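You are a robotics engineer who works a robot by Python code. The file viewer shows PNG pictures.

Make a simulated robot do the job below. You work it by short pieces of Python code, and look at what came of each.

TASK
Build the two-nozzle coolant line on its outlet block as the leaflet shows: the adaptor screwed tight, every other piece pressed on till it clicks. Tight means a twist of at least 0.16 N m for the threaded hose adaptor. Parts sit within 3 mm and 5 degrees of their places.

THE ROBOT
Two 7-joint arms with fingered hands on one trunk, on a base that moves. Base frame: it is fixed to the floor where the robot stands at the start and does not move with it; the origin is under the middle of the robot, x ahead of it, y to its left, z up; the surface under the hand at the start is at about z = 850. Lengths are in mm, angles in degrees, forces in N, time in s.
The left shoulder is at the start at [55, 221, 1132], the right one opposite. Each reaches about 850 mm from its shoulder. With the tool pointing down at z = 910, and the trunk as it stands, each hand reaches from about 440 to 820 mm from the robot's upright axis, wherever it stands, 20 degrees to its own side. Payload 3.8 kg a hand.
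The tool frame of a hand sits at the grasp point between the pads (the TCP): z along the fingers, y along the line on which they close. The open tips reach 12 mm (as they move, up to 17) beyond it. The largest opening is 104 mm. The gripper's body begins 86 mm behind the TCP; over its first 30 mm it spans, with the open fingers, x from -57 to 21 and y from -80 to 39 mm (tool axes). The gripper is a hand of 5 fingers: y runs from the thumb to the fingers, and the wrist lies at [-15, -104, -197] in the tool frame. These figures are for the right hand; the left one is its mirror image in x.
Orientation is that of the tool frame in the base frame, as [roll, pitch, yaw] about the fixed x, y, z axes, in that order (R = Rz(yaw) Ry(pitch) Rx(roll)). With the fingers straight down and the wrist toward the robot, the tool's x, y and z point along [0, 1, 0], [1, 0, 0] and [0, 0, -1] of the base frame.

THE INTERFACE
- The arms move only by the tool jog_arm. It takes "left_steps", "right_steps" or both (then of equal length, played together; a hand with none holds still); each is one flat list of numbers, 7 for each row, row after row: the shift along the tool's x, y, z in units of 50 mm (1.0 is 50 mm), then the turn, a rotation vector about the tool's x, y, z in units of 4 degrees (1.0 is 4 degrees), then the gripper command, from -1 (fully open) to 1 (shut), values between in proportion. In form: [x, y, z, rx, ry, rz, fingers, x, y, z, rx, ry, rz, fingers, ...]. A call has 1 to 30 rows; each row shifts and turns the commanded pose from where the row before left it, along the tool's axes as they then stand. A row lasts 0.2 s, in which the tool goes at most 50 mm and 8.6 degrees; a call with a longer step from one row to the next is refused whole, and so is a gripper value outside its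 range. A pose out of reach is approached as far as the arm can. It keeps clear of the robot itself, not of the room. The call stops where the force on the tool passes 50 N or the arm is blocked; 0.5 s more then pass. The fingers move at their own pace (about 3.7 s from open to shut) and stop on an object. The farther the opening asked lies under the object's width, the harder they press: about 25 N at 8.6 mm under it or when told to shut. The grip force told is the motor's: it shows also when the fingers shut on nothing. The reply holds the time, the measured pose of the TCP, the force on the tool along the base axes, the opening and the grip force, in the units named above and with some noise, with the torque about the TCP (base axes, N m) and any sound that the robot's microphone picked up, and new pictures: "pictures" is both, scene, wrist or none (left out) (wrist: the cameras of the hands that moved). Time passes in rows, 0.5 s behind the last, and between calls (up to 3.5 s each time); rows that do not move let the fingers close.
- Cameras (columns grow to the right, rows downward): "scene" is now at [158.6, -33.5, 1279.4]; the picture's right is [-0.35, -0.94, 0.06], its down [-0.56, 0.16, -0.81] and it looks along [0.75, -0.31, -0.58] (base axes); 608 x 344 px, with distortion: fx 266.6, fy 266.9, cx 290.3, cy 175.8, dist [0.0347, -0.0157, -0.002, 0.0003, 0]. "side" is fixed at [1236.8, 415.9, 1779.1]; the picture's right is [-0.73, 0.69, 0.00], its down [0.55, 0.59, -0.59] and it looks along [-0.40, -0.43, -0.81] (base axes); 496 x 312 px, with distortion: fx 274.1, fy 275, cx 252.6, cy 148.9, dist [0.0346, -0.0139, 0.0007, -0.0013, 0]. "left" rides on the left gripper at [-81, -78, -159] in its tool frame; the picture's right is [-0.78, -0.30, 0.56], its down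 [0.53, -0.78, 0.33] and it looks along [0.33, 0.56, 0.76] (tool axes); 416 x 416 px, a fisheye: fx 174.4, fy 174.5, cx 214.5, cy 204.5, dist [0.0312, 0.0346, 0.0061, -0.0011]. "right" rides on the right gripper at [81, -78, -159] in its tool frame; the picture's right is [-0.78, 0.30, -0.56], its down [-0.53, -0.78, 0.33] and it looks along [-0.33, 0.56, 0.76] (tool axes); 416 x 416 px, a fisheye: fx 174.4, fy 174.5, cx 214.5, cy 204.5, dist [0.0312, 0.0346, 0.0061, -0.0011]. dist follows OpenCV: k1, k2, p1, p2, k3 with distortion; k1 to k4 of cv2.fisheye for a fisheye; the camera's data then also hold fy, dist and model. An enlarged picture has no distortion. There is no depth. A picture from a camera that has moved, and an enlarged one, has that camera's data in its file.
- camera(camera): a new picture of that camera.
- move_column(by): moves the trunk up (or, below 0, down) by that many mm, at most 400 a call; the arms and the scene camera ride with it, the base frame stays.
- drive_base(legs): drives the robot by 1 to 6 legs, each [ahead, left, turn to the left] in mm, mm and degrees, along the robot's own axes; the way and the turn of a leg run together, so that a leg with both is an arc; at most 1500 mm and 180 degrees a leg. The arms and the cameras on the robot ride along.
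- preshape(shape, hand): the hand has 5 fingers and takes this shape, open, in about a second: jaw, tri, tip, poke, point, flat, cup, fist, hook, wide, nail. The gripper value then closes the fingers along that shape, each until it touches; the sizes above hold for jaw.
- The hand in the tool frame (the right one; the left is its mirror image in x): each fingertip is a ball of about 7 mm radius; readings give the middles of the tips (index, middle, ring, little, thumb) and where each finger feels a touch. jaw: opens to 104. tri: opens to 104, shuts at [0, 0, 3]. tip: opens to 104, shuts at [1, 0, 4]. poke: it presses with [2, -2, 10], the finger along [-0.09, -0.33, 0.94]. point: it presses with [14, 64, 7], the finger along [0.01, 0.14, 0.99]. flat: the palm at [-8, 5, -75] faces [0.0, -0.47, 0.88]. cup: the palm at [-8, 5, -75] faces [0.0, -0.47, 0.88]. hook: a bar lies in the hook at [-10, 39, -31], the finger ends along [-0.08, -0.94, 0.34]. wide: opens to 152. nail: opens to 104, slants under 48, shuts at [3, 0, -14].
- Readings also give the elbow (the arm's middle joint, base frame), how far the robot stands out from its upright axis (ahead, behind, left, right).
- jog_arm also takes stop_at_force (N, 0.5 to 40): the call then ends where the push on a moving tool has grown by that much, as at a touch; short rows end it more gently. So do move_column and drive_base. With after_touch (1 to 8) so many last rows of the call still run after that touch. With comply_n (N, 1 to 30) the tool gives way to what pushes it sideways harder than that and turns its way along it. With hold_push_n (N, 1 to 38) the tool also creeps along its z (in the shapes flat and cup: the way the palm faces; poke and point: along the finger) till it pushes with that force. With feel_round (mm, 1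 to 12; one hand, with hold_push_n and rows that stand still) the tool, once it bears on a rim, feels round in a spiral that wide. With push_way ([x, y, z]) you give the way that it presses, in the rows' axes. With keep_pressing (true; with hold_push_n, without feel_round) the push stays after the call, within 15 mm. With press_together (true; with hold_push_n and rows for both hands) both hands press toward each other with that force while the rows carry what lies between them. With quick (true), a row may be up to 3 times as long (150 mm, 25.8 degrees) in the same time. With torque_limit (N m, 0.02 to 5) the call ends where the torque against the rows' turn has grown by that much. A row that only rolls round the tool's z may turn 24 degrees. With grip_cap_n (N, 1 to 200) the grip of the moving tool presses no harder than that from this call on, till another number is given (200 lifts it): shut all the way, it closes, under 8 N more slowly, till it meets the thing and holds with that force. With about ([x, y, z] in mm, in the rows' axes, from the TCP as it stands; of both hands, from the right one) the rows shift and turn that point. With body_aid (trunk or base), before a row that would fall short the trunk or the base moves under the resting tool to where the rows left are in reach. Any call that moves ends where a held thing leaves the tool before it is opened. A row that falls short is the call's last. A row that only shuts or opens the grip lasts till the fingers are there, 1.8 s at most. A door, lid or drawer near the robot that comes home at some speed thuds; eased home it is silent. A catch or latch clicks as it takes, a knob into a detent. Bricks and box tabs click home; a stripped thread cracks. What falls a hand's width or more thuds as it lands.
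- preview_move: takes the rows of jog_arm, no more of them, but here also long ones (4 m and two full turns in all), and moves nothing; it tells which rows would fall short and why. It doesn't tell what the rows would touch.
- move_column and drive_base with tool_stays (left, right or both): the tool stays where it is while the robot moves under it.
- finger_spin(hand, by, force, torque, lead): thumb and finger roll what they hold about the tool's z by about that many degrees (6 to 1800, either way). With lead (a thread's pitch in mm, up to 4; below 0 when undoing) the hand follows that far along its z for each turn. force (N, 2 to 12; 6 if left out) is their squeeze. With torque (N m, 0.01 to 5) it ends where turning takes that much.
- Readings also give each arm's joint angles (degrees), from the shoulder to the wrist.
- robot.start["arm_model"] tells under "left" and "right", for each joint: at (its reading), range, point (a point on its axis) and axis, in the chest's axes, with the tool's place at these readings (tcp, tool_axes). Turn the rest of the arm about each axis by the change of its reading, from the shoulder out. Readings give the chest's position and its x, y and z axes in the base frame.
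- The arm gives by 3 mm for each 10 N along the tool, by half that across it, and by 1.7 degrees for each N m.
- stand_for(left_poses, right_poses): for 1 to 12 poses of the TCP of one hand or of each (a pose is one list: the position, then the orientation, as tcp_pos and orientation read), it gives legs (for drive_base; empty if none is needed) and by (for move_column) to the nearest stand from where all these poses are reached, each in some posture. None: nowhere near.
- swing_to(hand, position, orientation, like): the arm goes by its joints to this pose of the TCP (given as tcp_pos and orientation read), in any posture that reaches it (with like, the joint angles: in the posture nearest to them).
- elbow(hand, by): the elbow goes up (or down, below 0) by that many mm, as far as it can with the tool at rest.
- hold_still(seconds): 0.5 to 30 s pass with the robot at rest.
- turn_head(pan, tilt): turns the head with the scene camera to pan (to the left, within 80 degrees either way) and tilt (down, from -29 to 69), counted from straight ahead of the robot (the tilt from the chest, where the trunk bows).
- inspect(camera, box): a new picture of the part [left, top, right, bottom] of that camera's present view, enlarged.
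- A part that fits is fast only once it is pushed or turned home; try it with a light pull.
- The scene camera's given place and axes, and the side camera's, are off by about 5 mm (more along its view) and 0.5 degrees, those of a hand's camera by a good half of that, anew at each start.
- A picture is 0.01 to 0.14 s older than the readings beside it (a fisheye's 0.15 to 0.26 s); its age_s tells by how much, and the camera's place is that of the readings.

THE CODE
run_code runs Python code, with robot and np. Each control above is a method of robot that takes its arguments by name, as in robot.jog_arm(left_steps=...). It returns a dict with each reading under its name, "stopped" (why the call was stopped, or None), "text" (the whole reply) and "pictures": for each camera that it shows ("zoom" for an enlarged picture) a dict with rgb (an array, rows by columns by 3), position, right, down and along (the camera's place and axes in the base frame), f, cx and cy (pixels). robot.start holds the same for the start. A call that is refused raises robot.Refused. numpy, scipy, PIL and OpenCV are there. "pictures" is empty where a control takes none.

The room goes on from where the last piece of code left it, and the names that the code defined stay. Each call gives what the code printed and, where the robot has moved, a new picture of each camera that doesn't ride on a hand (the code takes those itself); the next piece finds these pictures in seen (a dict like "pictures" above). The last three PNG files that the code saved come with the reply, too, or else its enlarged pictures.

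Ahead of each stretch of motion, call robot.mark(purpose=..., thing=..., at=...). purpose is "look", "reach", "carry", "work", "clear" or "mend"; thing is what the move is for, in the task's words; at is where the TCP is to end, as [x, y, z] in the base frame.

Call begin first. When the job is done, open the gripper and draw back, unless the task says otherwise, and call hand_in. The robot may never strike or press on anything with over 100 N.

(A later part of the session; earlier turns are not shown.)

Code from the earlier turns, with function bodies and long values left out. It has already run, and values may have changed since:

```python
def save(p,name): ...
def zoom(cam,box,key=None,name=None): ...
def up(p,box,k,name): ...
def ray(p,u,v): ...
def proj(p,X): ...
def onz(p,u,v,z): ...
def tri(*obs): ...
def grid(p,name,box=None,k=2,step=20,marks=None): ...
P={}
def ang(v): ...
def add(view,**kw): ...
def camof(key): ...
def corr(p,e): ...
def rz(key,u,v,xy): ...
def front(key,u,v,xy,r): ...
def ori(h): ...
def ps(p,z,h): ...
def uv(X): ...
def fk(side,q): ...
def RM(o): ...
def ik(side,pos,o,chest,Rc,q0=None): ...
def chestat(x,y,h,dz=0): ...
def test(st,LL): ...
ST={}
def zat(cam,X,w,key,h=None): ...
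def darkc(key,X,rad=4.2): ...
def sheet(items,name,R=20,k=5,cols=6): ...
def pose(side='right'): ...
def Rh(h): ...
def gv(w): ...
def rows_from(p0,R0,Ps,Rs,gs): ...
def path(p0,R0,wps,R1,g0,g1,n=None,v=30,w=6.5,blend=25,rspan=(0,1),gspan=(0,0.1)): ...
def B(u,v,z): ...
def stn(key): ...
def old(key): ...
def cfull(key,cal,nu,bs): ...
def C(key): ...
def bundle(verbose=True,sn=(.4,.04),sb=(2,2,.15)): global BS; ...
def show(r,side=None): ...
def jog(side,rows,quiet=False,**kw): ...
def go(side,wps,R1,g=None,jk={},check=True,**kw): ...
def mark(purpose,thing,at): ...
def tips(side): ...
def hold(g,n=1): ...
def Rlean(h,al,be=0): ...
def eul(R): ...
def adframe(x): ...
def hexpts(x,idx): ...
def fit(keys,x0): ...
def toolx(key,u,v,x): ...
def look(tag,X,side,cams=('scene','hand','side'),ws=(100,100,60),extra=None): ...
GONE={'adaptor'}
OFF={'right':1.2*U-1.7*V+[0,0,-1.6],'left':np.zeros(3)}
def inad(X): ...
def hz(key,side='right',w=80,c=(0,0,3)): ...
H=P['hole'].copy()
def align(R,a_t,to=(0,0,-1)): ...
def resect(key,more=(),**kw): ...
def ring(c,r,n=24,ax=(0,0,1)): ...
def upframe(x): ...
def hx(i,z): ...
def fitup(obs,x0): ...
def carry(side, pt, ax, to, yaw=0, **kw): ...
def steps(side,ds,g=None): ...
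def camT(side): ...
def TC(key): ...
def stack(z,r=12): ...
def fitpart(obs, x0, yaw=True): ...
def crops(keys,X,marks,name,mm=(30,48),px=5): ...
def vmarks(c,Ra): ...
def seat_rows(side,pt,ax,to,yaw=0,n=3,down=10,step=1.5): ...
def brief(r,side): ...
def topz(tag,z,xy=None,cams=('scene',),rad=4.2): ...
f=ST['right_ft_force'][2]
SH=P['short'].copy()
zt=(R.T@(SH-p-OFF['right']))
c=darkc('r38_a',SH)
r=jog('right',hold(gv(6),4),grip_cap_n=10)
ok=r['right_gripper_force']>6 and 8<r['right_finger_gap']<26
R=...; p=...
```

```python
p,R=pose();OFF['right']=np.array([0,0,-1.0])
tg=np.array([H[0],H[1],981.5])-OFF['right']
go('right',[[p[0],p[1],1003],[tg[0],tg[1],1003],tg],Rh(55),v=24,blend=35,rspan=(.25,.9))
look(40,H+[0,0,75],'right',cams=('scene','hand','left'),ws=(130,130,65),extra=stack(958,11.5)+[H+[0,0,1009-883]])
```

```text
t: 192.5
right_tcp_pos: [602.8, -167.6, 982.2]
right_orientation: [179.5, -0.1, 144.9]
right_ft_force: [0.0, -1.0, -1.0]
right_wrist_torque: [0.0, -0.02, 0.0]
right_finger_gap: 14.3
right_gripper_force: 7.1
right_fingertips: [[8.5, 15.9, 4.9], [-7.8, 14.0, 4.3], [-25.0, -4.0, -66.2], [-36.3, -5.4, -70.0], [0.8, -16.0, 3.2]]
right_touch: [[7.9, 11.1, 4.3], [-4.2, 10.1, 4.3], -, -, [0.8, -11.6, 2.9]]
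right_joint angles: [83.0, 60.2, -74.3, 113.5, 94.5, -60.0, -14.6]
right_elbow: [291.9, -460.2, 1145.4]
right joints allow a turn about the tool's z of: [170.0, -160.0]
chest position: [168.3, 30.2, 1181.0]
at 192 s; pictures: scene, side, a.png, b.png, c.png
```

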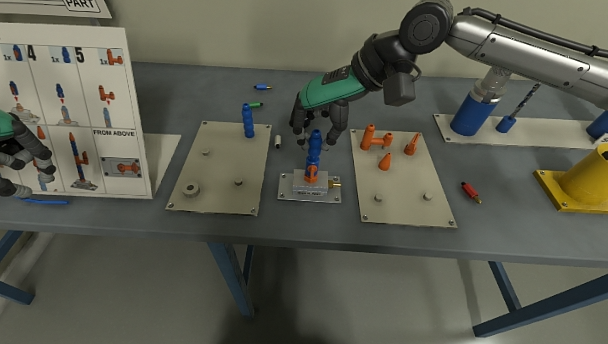

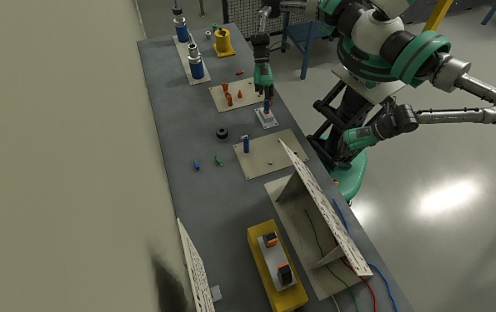

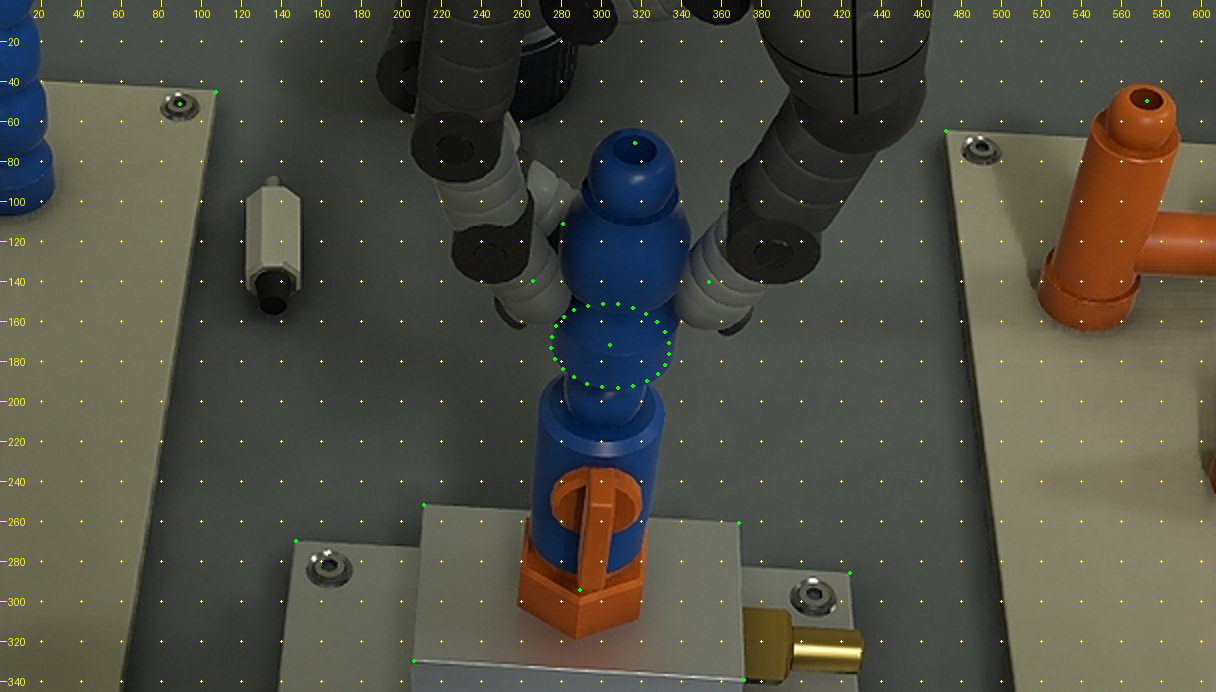

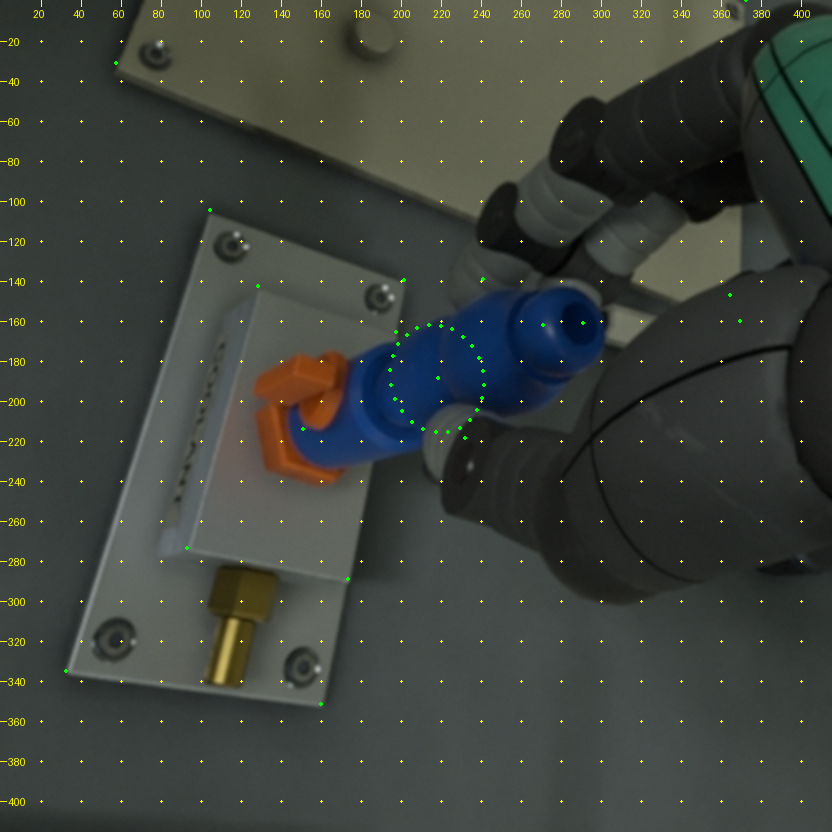

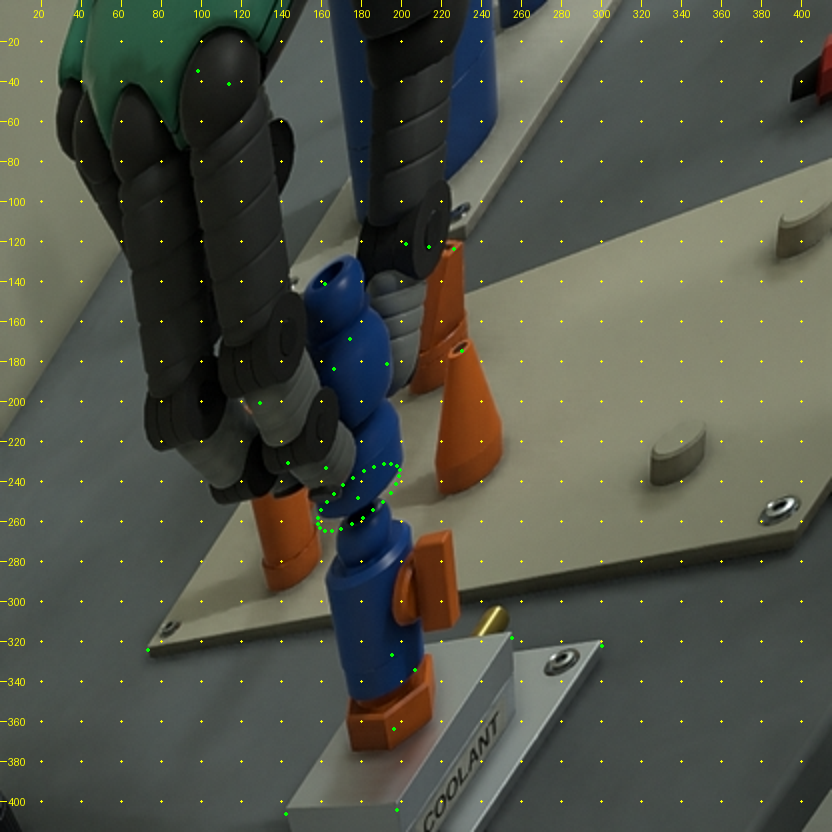

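```python
resect('r40_a',b_nr=(94,274),b_fr=(174,289.5),p_nl=(105,105.5),p_fr=(161.3,352),p_nr=(33.5,335.5),p_fl=(202,140.5))
resect('l40_a',b_nl=(197.3,400.5),b_fl=(142.5,403),b_nr=(254.5,315),p_nr=(299.5,319.7),round=(229.5,173),Rcorner_fl=(73.5,323))
print('valve');cv,Rv=fitpart([('p','s40_a',[26,0,41],299.3,252),('p','s40_a',[26,0,15],294.7,296),('p','l40_a',[26,0,41],223,267.5),('p','l40_a',[26,0,15],227,310),('p','r40_a',[26,0,41],149,180),('p','r40_a',[26,0,15],127.5,192.5),
 ('c','s40_a',12.3,268.3,210),('c','s40_a',12.3,331.3,210),('c','s40_a',12.3,265,260),('c','s40_a',12.3,325,260),('c','l40_a',12.3,163.5,300),('c','l40_a',12.3,169,340),('c','l40_a',12.3,211,322),('c','r40_a',12.3,185,229)],[0,0,901,0,0,157])
print('hose');c,Ra=fitpart([('p','s40_a',[0,0,50.3],316.7,74.3),('p','r40_a',[0,0,50.3],288.7,160.7),('p','l40_a',[0,0,50.3],165.3,135.7),
('r','s40_a',(11.7,0),277,172),('r','s40_a',(11.7,0),336.5,172),('r','s40_a',(11.7,0),307,193.5),('r','r40_a',(11.7,0),194.5,187),('r','l40_a',(11.7,0),164,258.5),('r','l40_a',(11.7,0),200.5,228),('r','l40_a',(11.7,0),186,248.5)],[0,0,958,0,0,0])
crops(['s40_a','r40_a','l40_a'],c+[0,0,10],ring(c,11.7,ax=Ra[:,2])+ring(c+50.3*Ra[:,2],4,12)+vmarks(cv,Rv)[24:],'',mm=(30,56))
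```

```text
r40_a [-0.12 -0.31 -0.63  0.03 -0.02  0.05] 0.3699628052633557
l40_a [ 0.07  2.72 -0.32  0.04 -0.01  0.04] 0.6736644510015141
valve
bottom uvz [  0.39  -0.44 899.53] tilt to u,v [-0.27  0.95] yaw 157.2 sd [0.3  0.2  0.36 0.47 0.52 0.43] 
res [ 0.4  0.   0.6 -1.6 -0.8  0.1 -0.2  1.  -1.   0.1 -0.5 -0.5  0.3  0.7  0.   0.9  0.1  2.1 -0.2 -0.6]
hose
bottom uvz [ -0.49  -0.75 959.16] tilt to u,v [-1.7   0.77] yaw -159.9 sd [  0.4    0.19   0.18   0.33   0.49 155.75] 
res [ 0.9 -0.5 -0.9 -0.6 -1.2 -0.4 -0.3 -0.6 -0.  -0.2 -0.3  0.4 -0.5]
at 192 s; pictures: a.png, b.png, c.png
```

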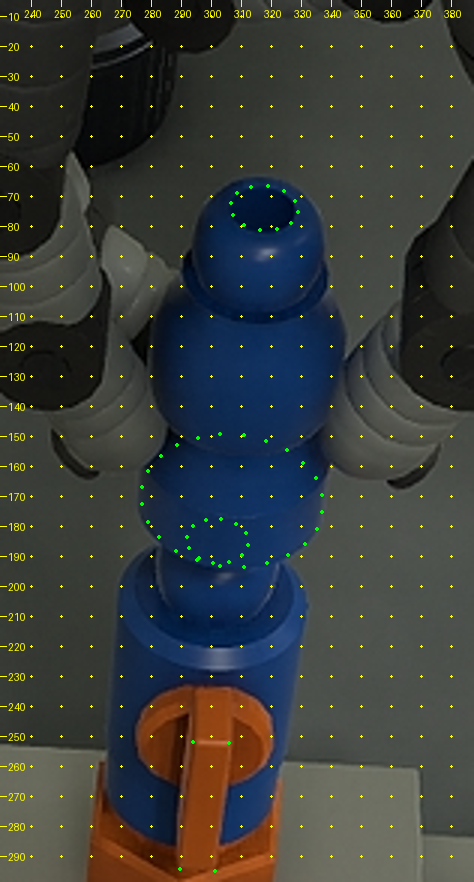

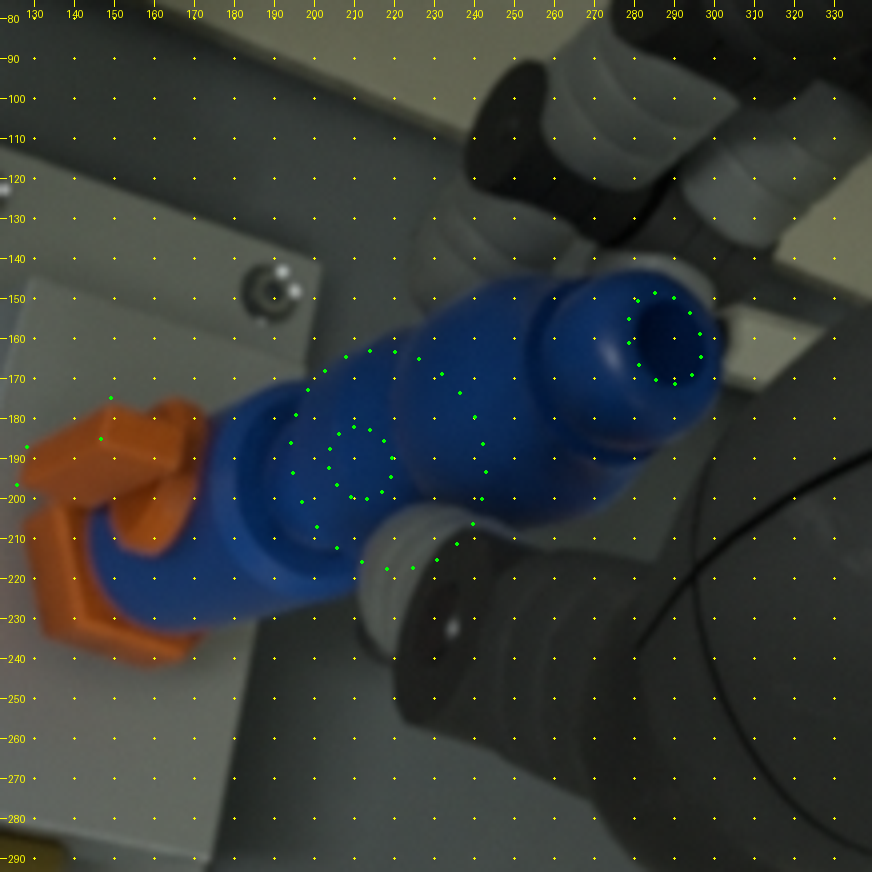

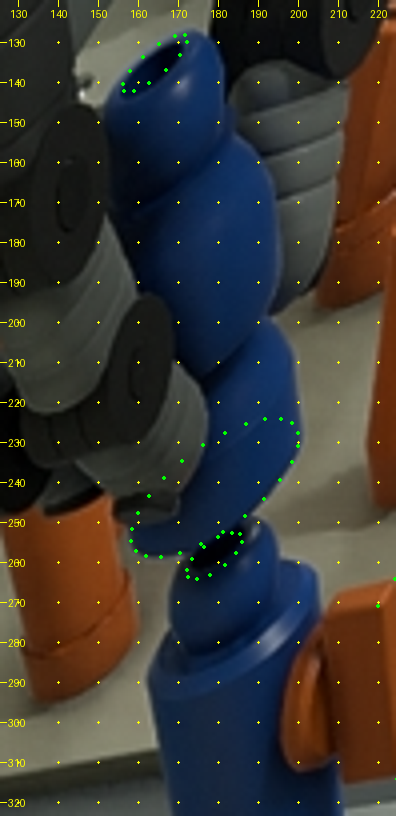

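```python
mark('work','short hose',[H[0],H[1],965])
r=jog('right',seat_rows('right',c,Ra[:,2],B(0.1,0.2,953),down=18),stop_at_force=7,grip_cap_n=13)
def pull(side):
    f=ST[side+'_ft_force'][2]
    r=jog(side,steps(side,[[0,0,0.7]]*10),stop_at_force=float(np.clip(f,0,6))+2.5,quiet=True);brief(r,side);return r
if 'snap' in r['text']: pull('right')
look(41,H+[0,0,75],'right',cams=('scene','hand','left'),ws=(130,130,65),extra=stack(941.5,11.5)+[H+[0,0,992-883]])
```

```text
t: 195.6
right_tcp_pos: [604.6, -166.6, 966.9]
right_orientation: [179.2, -1.5, 145.3]
right_ft_force: [-2.5, 0.0, 0.9]
right_wrist_torque: [0.02, 0.01, -0.01]
right_finger_gap: 14.4
right_gripper_force: 12.7
right_fingertips: [[8.3, 16.2, 4.1], [-7.5, 13.8, 4.3], [-25.0, -4.0, -66.2], [-36.3, -5.4, -70.0], [0.8, -16.0, 3.2]]
right_touch: [[6.9, 11.1, 3.9], [-4.9, 9.5, 3.6], -, -, [0.5, -10.3, 2.9]]
right_joint angles: [80.8, 59.9, -74.5, 112.0, 95.2, -58.5, -16.7]
right_elbow: [292.6, -457.9, 1136.6]
right joints allow a turn about the tool's z of: [170.0, -160.0]
chest position: [167.9, 30.3, 1181.0]
heard: snap
stopped in row 13 (right hand): the force on the tool changed by as much as was asked; the commanded pose now lies on the row's line, as far along as the tool got
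STOPPED stopped in row 13 (right hand): the force on the tool changed by as much as was asked; the commanded pose now lies on the row's line, as far along as the tool got
{'tcp_pos': [604.6, -166.6, 967.0], 'ft_force': [-1.4, 0.6, 0.2], 'gripper_force': 12.8, 'stopped': "stopped in row 5 (right hand): the force on the tool changed by as much as was asked; the commanded pose now lies on the row's line, as far along as the tool got"}
at 197 s; pictures: scene, side, a.png, b.png, c.png
```

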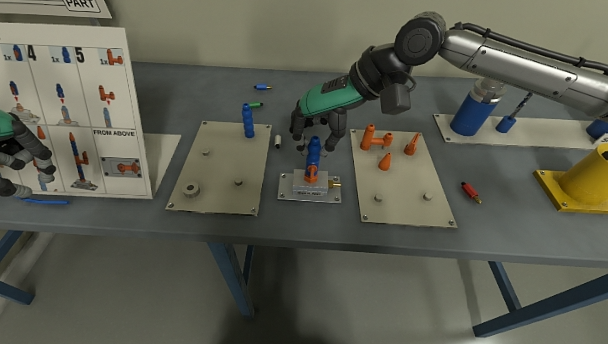

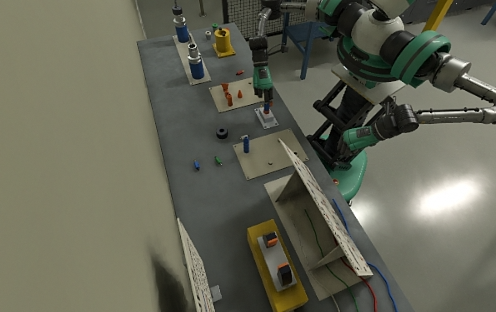

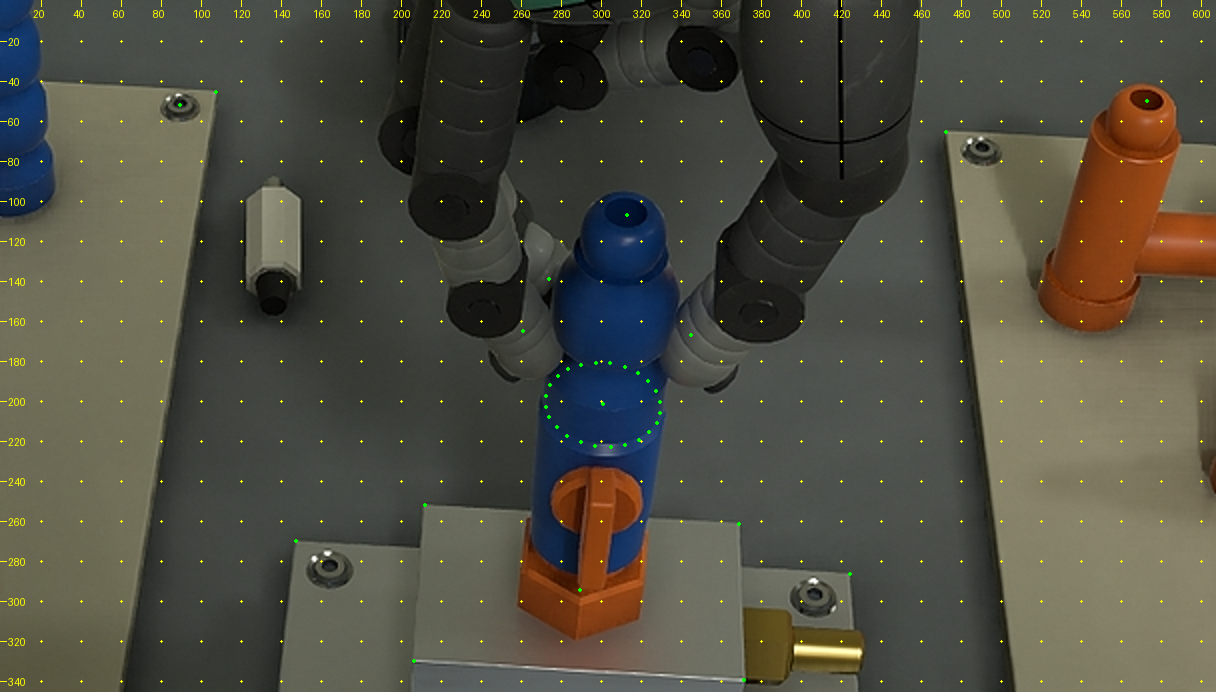

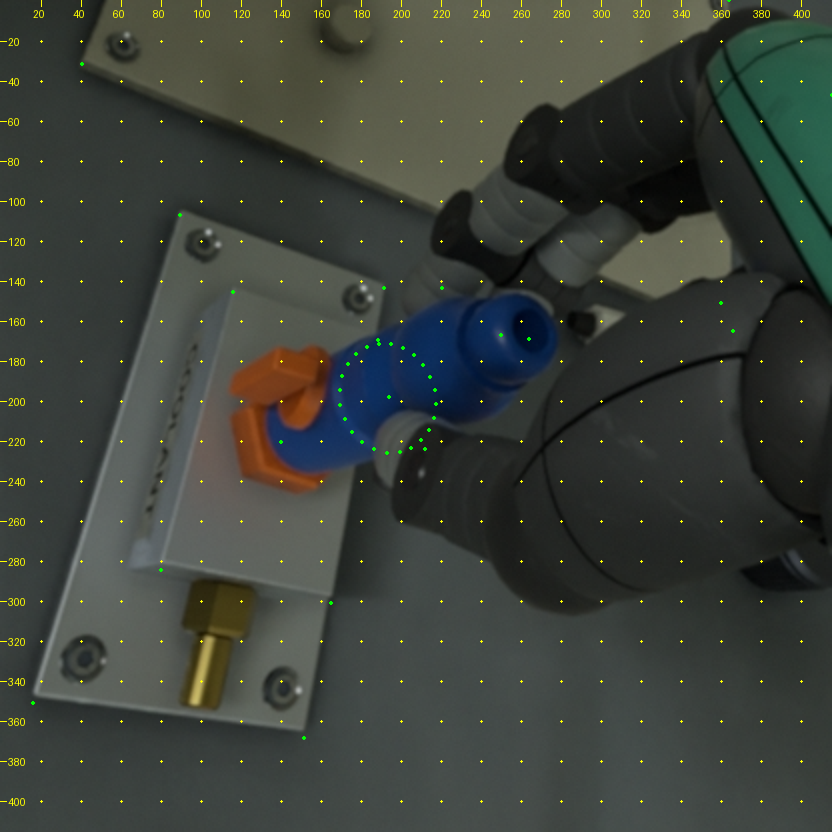

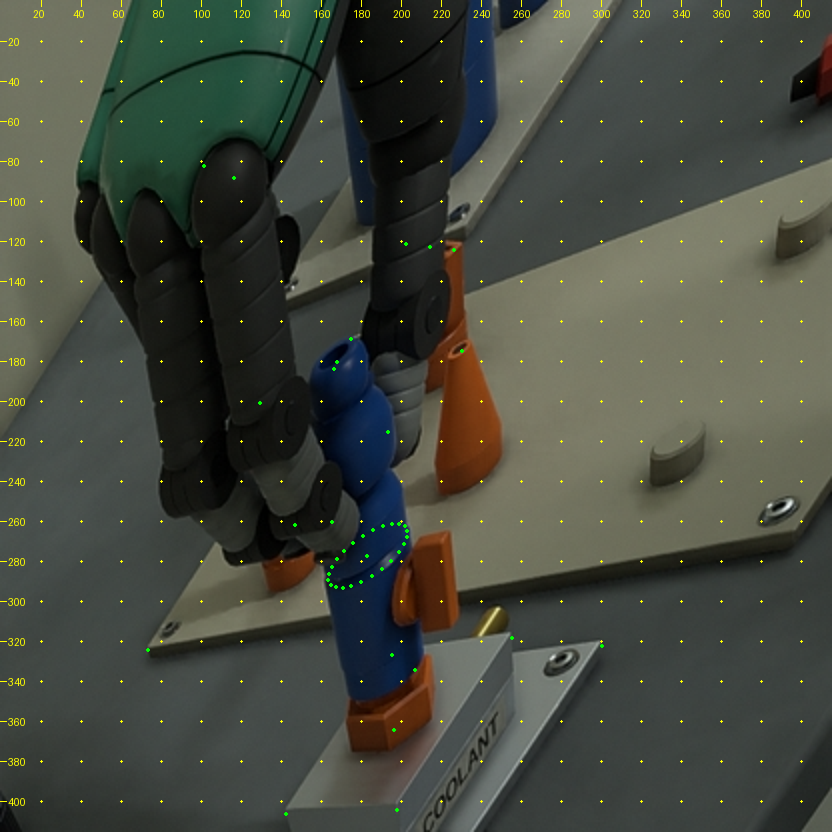

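```python
YY=P['Y'].copy()
mark('reach','Y piece',[YY[0],YY[1],901])
jog('right',hold(gv(40),2),quiet=True)
p,R=pose()
go('right',[[p[0],p[1],1040],[YY[0],YY[1],1015],np.array([YY[0],YY[1],928])-OFF['right']],Rh(22),blend=32,rspan=(.15,.85))
look(42,YY+[0,0,-10],'right',cams=('scene','hand','side'),ws=(110,120,50))
def intool(tag,X,side='right',rad=4.2):
    key=side[0]+'%s_a'%tag;p,R=pose(side);zt=(R.T@(X-p-OFF[side]));print('by readings',zt)
    c=darkc(key,X,rad);print(c,onz(TC(key),*c,zt[2]) if c else None)
intool(42,YY)
```

```text
t: 203.1
right_tcp_pos: [671.3, -336.9, 928.6]
right_orientation: [179.8, -0.3, 111.8]
right_ft_force: [-0.7, 0.2, 0.0]
right_wrist_torque: [-0.02, -0.01, -0.01]
right_finger_gap: 39.0
right_gripper_force: 0.1
right_fingertips: [[7.7, 27.3, 3.2], [-8.5, 27.4, 4.3], [-25.3, -7.3, -55.2], [-36.5, -9.2, -62.1], [-0.1, -28.0, 2.4]]
right_joint angles: [76.9, 66.4, -74.4, 96.6, 84.2, -51.6, -3.1]
right_elbow: [261.4, -469.5, 1136.5]
right joints allow a turn about the tool's z of: [190.0, -110.0]
chest position: [168.1, 29.3, 1180.3]
by readings [0.08 0.26 7.95]
(np.float64(229.7070707070707), np.float64(185.05387205387206)) [-1.7   1.94  7.95]
at 203 s; pictures: scene, side, a.png, b.png, c.png
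```

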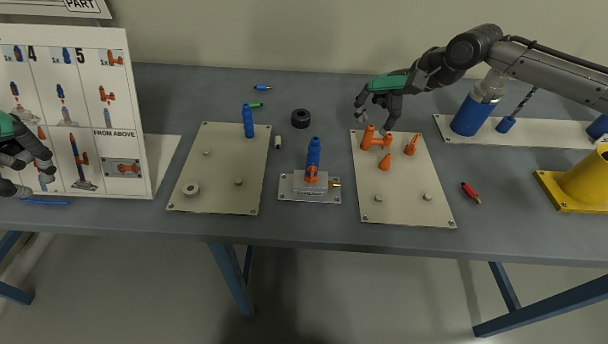

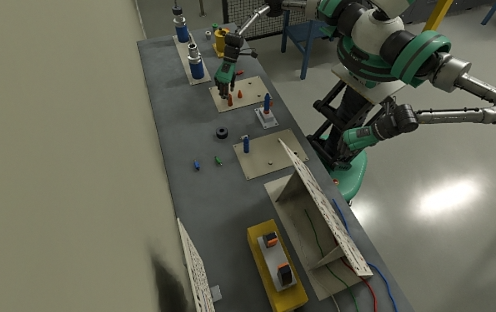

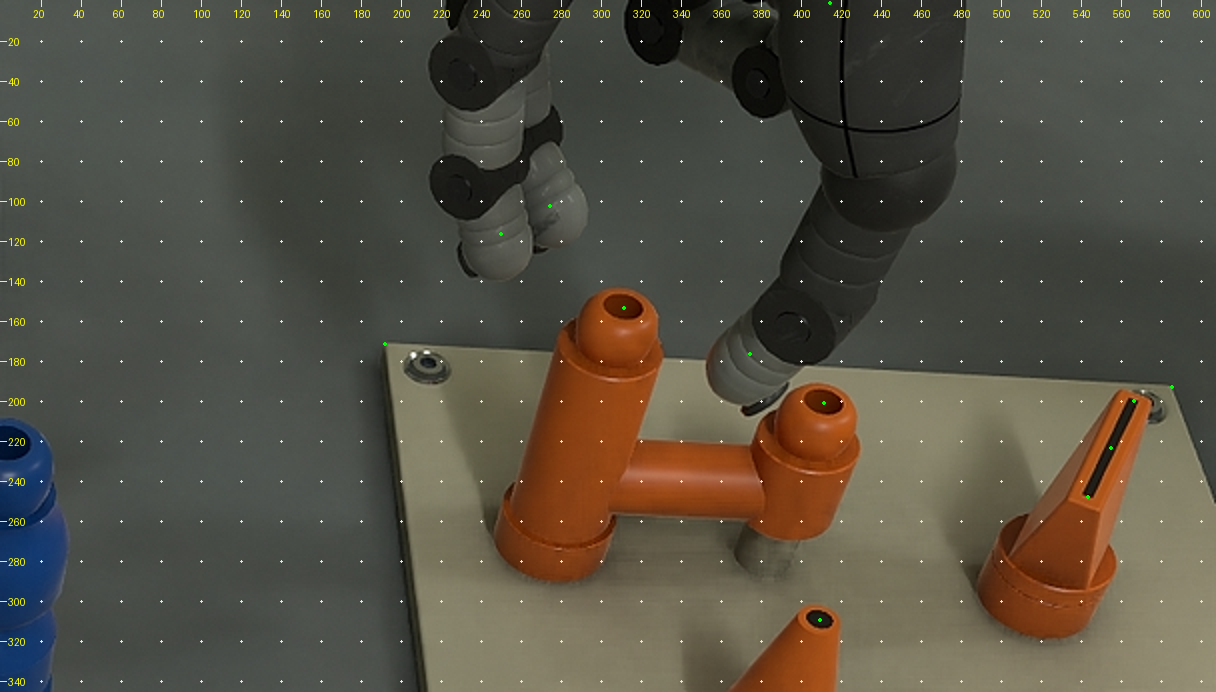

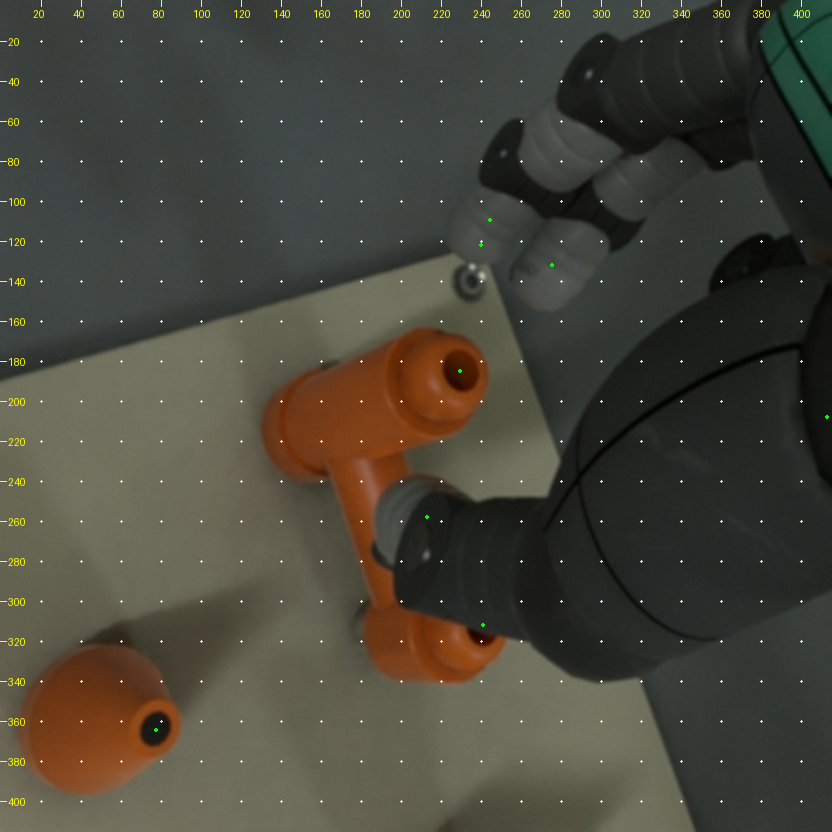

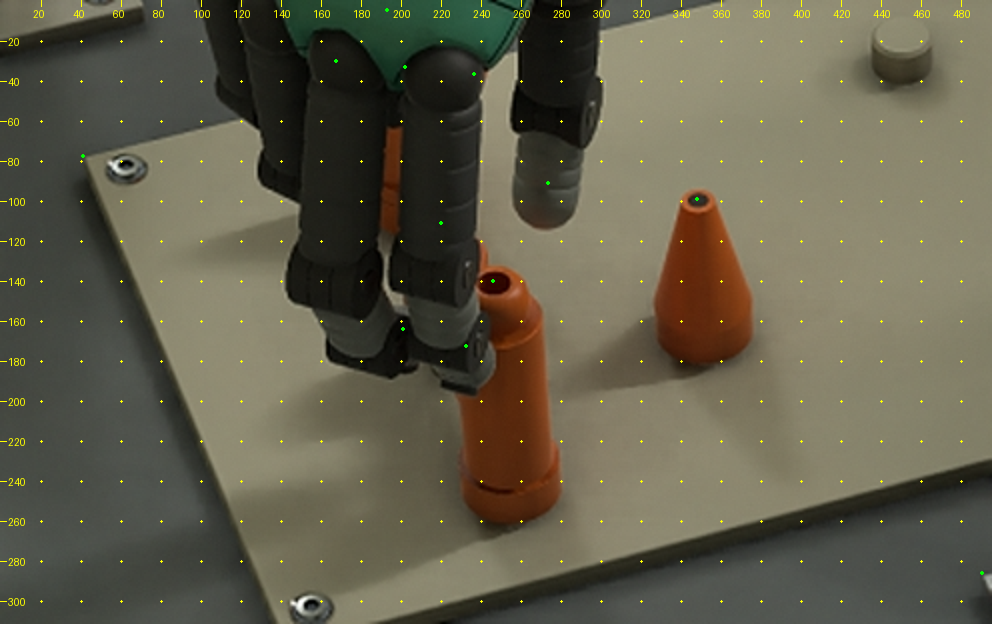

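```python
p,R=pose()
go('right',[p+R@np.array([-0.4,0.4,25.7])],Rh(22),g=gv(34),n=4,jk=dict(quiet=True))
hz('r43_a',c=(0,0,-5),w=100);c=darkc('r43_a',YY);print('top in tool',onz(TC('r43_a'),*c,-19.7) if c else None,ST['right_tcp_pos'],ST['right_ft_force'])
r=jog('right',hold(gv(4),5),grip_cap_n=11)
ok=r['right_gripper_force']>6 and 8<r['right_finger_gap']<26
if ok:
    mark('carry','Y piece',[H[0],H[1],1030]);p,R=pose();GONE|={'Y','Yb'}
    go('right',[p+[0,0,16]],R,n=5)
look(44,YY+[0,0,-6],'right',cams=('scene','hand','side'),ws=(110,120,50),extra=[YY+[0,0,16],P['Yb']+[0,0,16]]+ring(YY+[0,0,16-66],12))
```

```text
top in tool [ -0.17   0.05 -19.7 ] [669.9, -336.0, 904.3] [0.1, -0.5, -1.2]
t: 207.1
right_tcp_pos: [670.1, -336.0, 904.5]
right_orientation: [-179.9, 0.2, 111.9]
right_ft_force: [-0.3, 0.5, 1.6]
right_mean force: [0.08, 0.04, 0.44]
right_wrist_torque: [0.05, -0.02, -0.01]
right_finger_gap: 13.9
right_gripper_force: 9.6
right_fingertips: [[9.3, 14.4, 3.8], [-8.6, 11.7, 2.5], [-25.0, -6.0, -63.9], [-36.6, -5.7, -70.1], [0.2, -15.6, 3.4]]
right_touch: [[7.2, 9.3, 4.1], [-6.5, 7.6, 1.8], -, -, [0.8, -9.2, 2.5]]
right_joint angles: [74.5, 65.5, -75.2, 95.6, 82.5, -49.0, -3.2]
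right_elbow: [259.7, -469.5, 1129.3]
right joints allow a turn about the tool's z of: [190.0, -100.0]
chest position: [168.1, 29.4, 1180.3]
t: 208.5
right_tcp_pos: [670.9, -335.6, 918.3]
right_orientation: [-179.8, 0.2, 111.9]
right_ft_force: [-0.9, -0.2, -0.1]
right_wrist_torque: [-0.02, -0.02, -0.03]
right_finger_gap: 15.0
right_gripper_force: 10.3
right_fingertips: [[8.5, 13.3, 3.5], [-8.6, 11.7, 2.5], [-24.8, -4.4, -65.7], [-36.9, -6.4, -70.9], [0.2, -15.3, 1.9]]
right_touch: [[6.9, 8.9, 4.0], [-6.7, 8.2, 2.0], -, -, [0.7, -10.0, 1.6]]
right_joint angles: [78.5, 66.2, -77.6, 96.5, 84.0, -50.1, -2.7]
right_elbow: [259.8, -470.6, 1141.7]
right joints allow a turn about the tool's z of: [190.0, -110.0]
chest position: [169.4, 29.6, 1180.2]
at 209 s; pictures: scene, side, a.png, b.png, c.png
```

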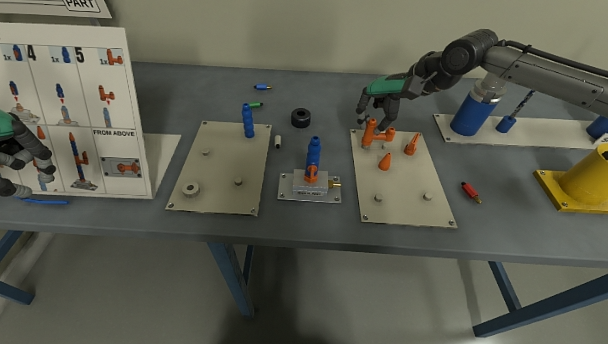

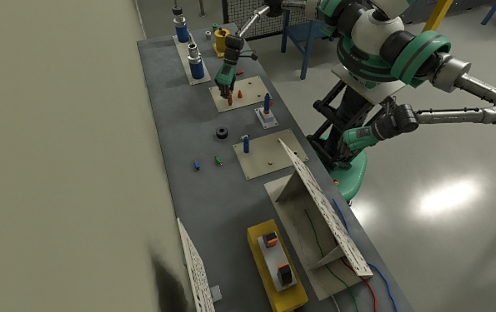

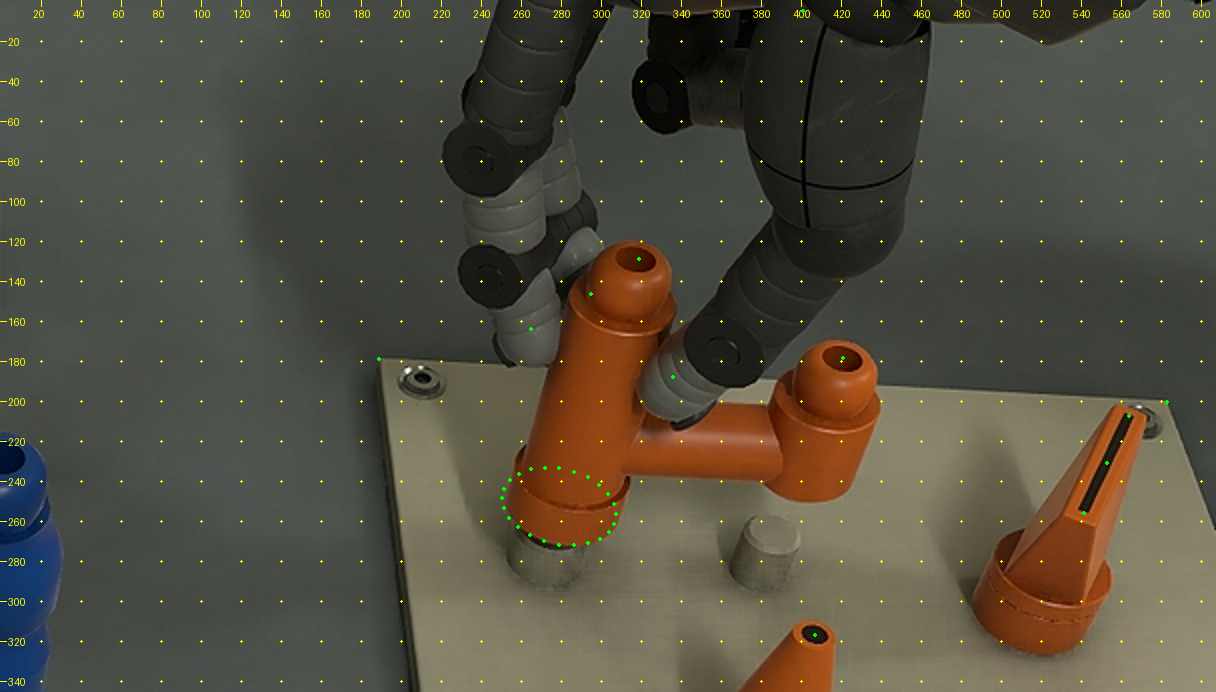

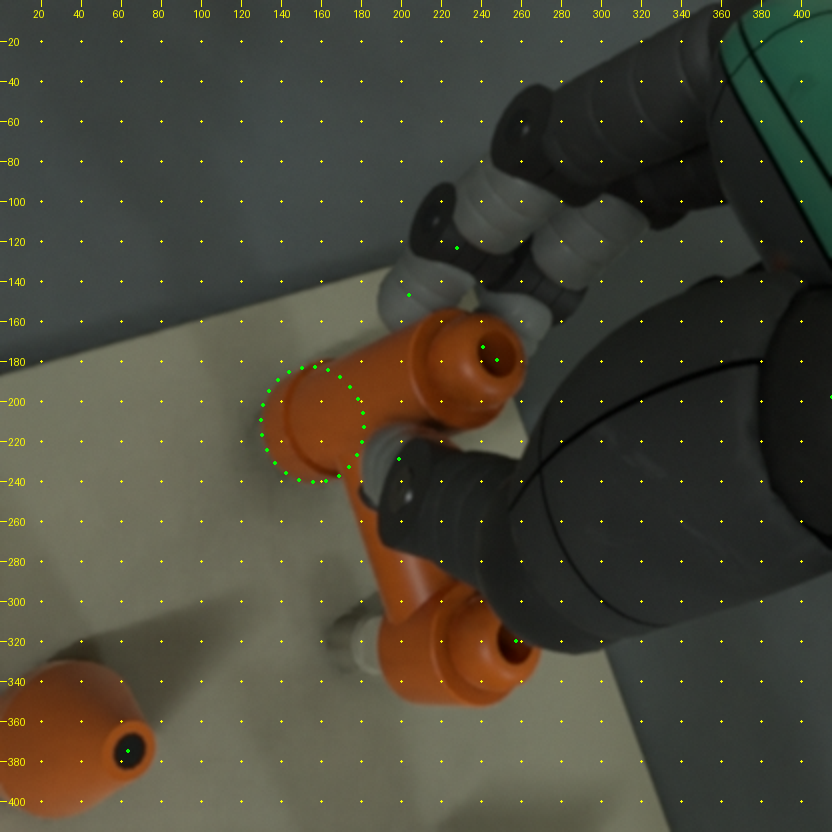

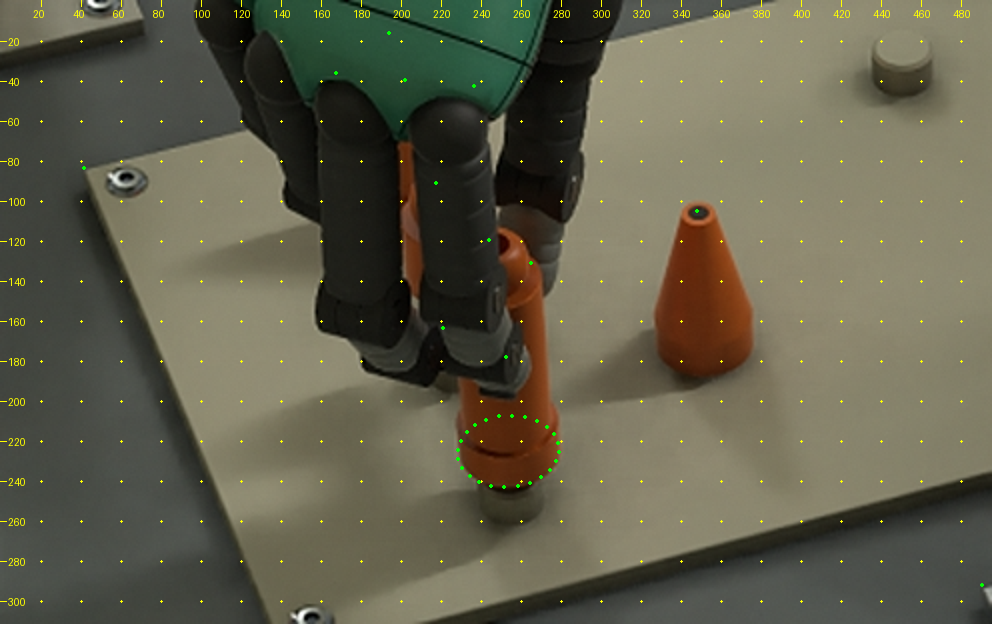

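```python
p,R=pose();OFF['right']=np.array([0,0,-1.6])
tg=np.array([H[0],H[1],1045])-OFF['right']
go('right',[[p[0],p[1],975],B(75,-75,1068),[tg[0],tg[1],1068],tg],Rh(22),v=24,blend=40)
look(45,H+[0,0,135],'right',cams=('scene','hand','left'),ws=(160,150,75),extra=stack(998.5,12)+[B(0,0,1064.5),B(0,-46.3,1043)])
```

```text
t: 212.4
right_tcp_pos: [602.7, -166.8, 1048.1]
right_orientation: [-179.9, -0.2, 112.2]
right_ft_force: [0.5, 0.2, 0.5]
right_wrist_torque: [-0.03, -0.04, -0.03]
right_finger_gap: 14.9
right_gripper_force: 10.7
right_fingertips: [[8.5, 13.3, 3.5], [-8.6, 11.7, 2.5], [-24.8, -4.4, -65.7], [-36.9, -6.4, -70.9], [1.2, -15.7, 3.7]]
right_touch: [[6.2, 9.8, 3.9], [-5.7, 7.0, 3.3], -, -, [0.6, -10.2, 3.1]]
right_joint angles: [91.1, 59.6, -72.1, 122.6, 76.3, -70.8, 32.1]
right_elbow: [295.8, -461.1, 1169.9]
right joints allow a turn about the tool's z of: [160.0, -190.0]
chest position: [169.2, 29.7, 1180.7]
at 212 s; pictures: scene, side, a.png, b.png, c.png
```

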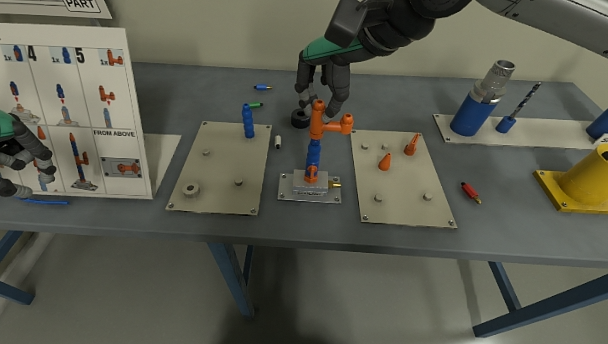

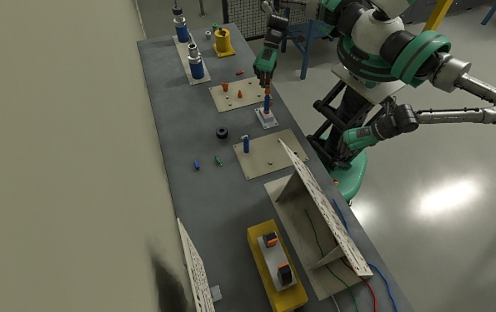

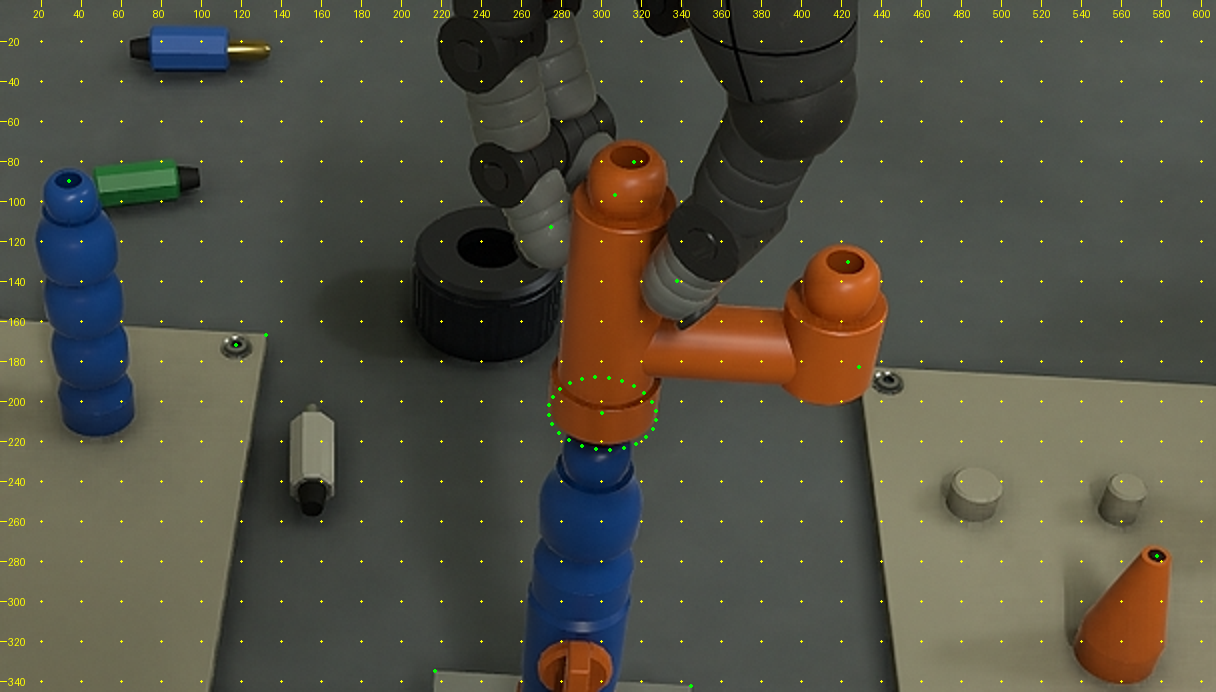

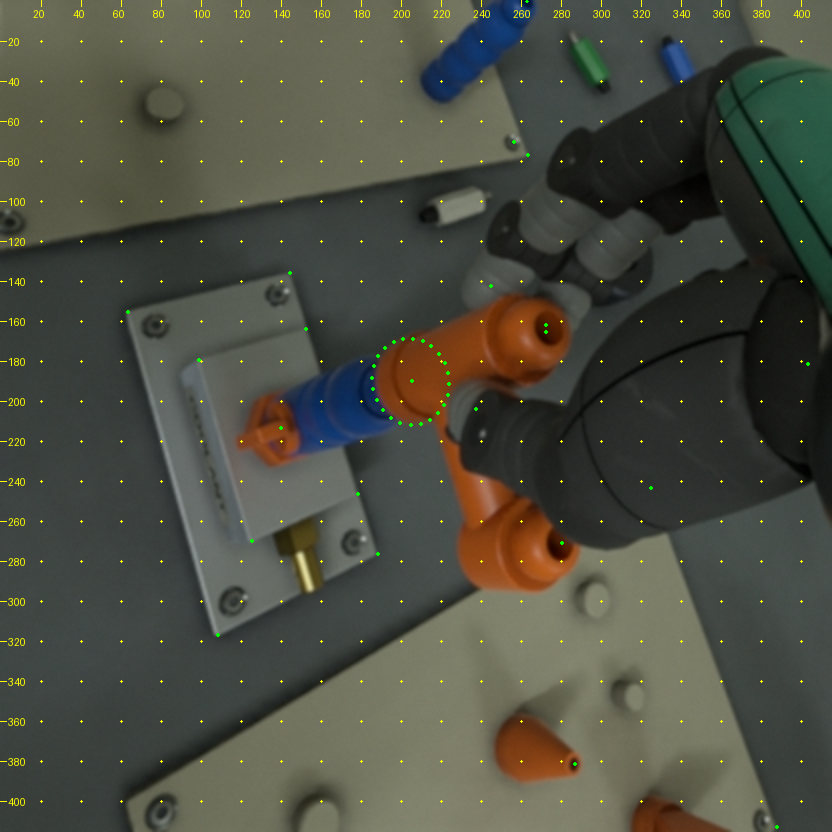

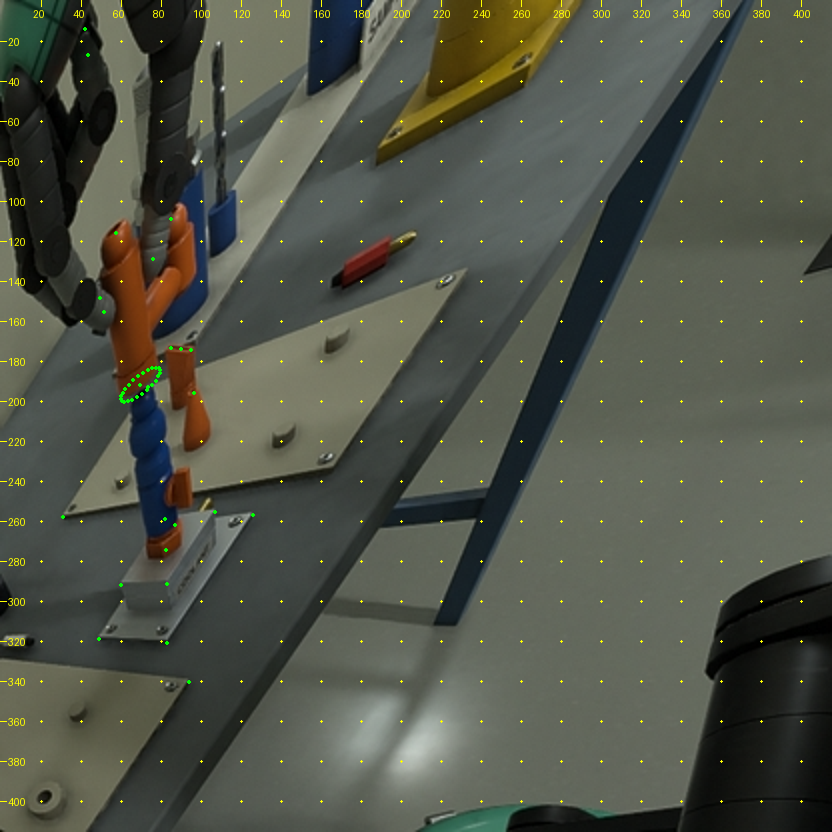

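```python
resect('r45_a',b_nr=(124.5,269.5),b_fr=(178,246),p_nl=(62.7,155),p_fr=(188,276),p_nr=(107.7,316.5),p_fl=(144,135.5),round=(286.3,381))
zat('side',H+[0,0,135],62,'d_45');zat('left',H+[0,0,125],45,'l45_b')
obs=[('p','s45_a',[0,0,66],314.3,78),('p','r45_a',[0,0,66],273.3,162.5),('p','s45_a',[46.3,0,44.4],422,130.3),('p','r45_a',[46.3,0,44.4],279.5,271.5),
('r','s45_a',(12,0),274.5,201),('r','s45_a',(12,0),327.5,204),('r','s45_a',(12,0),300,220.7),('r','r45_a',(12,0),187.5,189)]
c,Ra=fitpart(obs,[0,0,999,0,0,-112.8])
def ymarks(c,Ra): return ring(c,12,ax=Ra[:,2])+ring(c+66*Ra[:,2],4,12)+ring(c+Ra@np.array([46.3,0,44.4]),4,12)
crops(['s45_a','d_45','l45_b'],c+[0,-10,25],ymarks(c,Ra)+ring(B(0,0,992.3),4,12),'',mm=(55,56))
```

```text
r45_a [ 0.29  0.32  0.21 -0.02  0.03 -0.02] 0.28949094911786233
bottom uvz [  1.58  -0.11 999.2 ] tilt to u,v [-0.83  0.71] yaw -115.4 sd [0.48 0.22 0.49 0.28 0.45 0.5 ] 
res [ 0.4 -0.2 -0.2 -0.   0.9 -0.2 -0.9 -1.3 -0.3 -0.5 -0.2  0.2]
at 212 s; pictures: a.png, b.png, c.png
```

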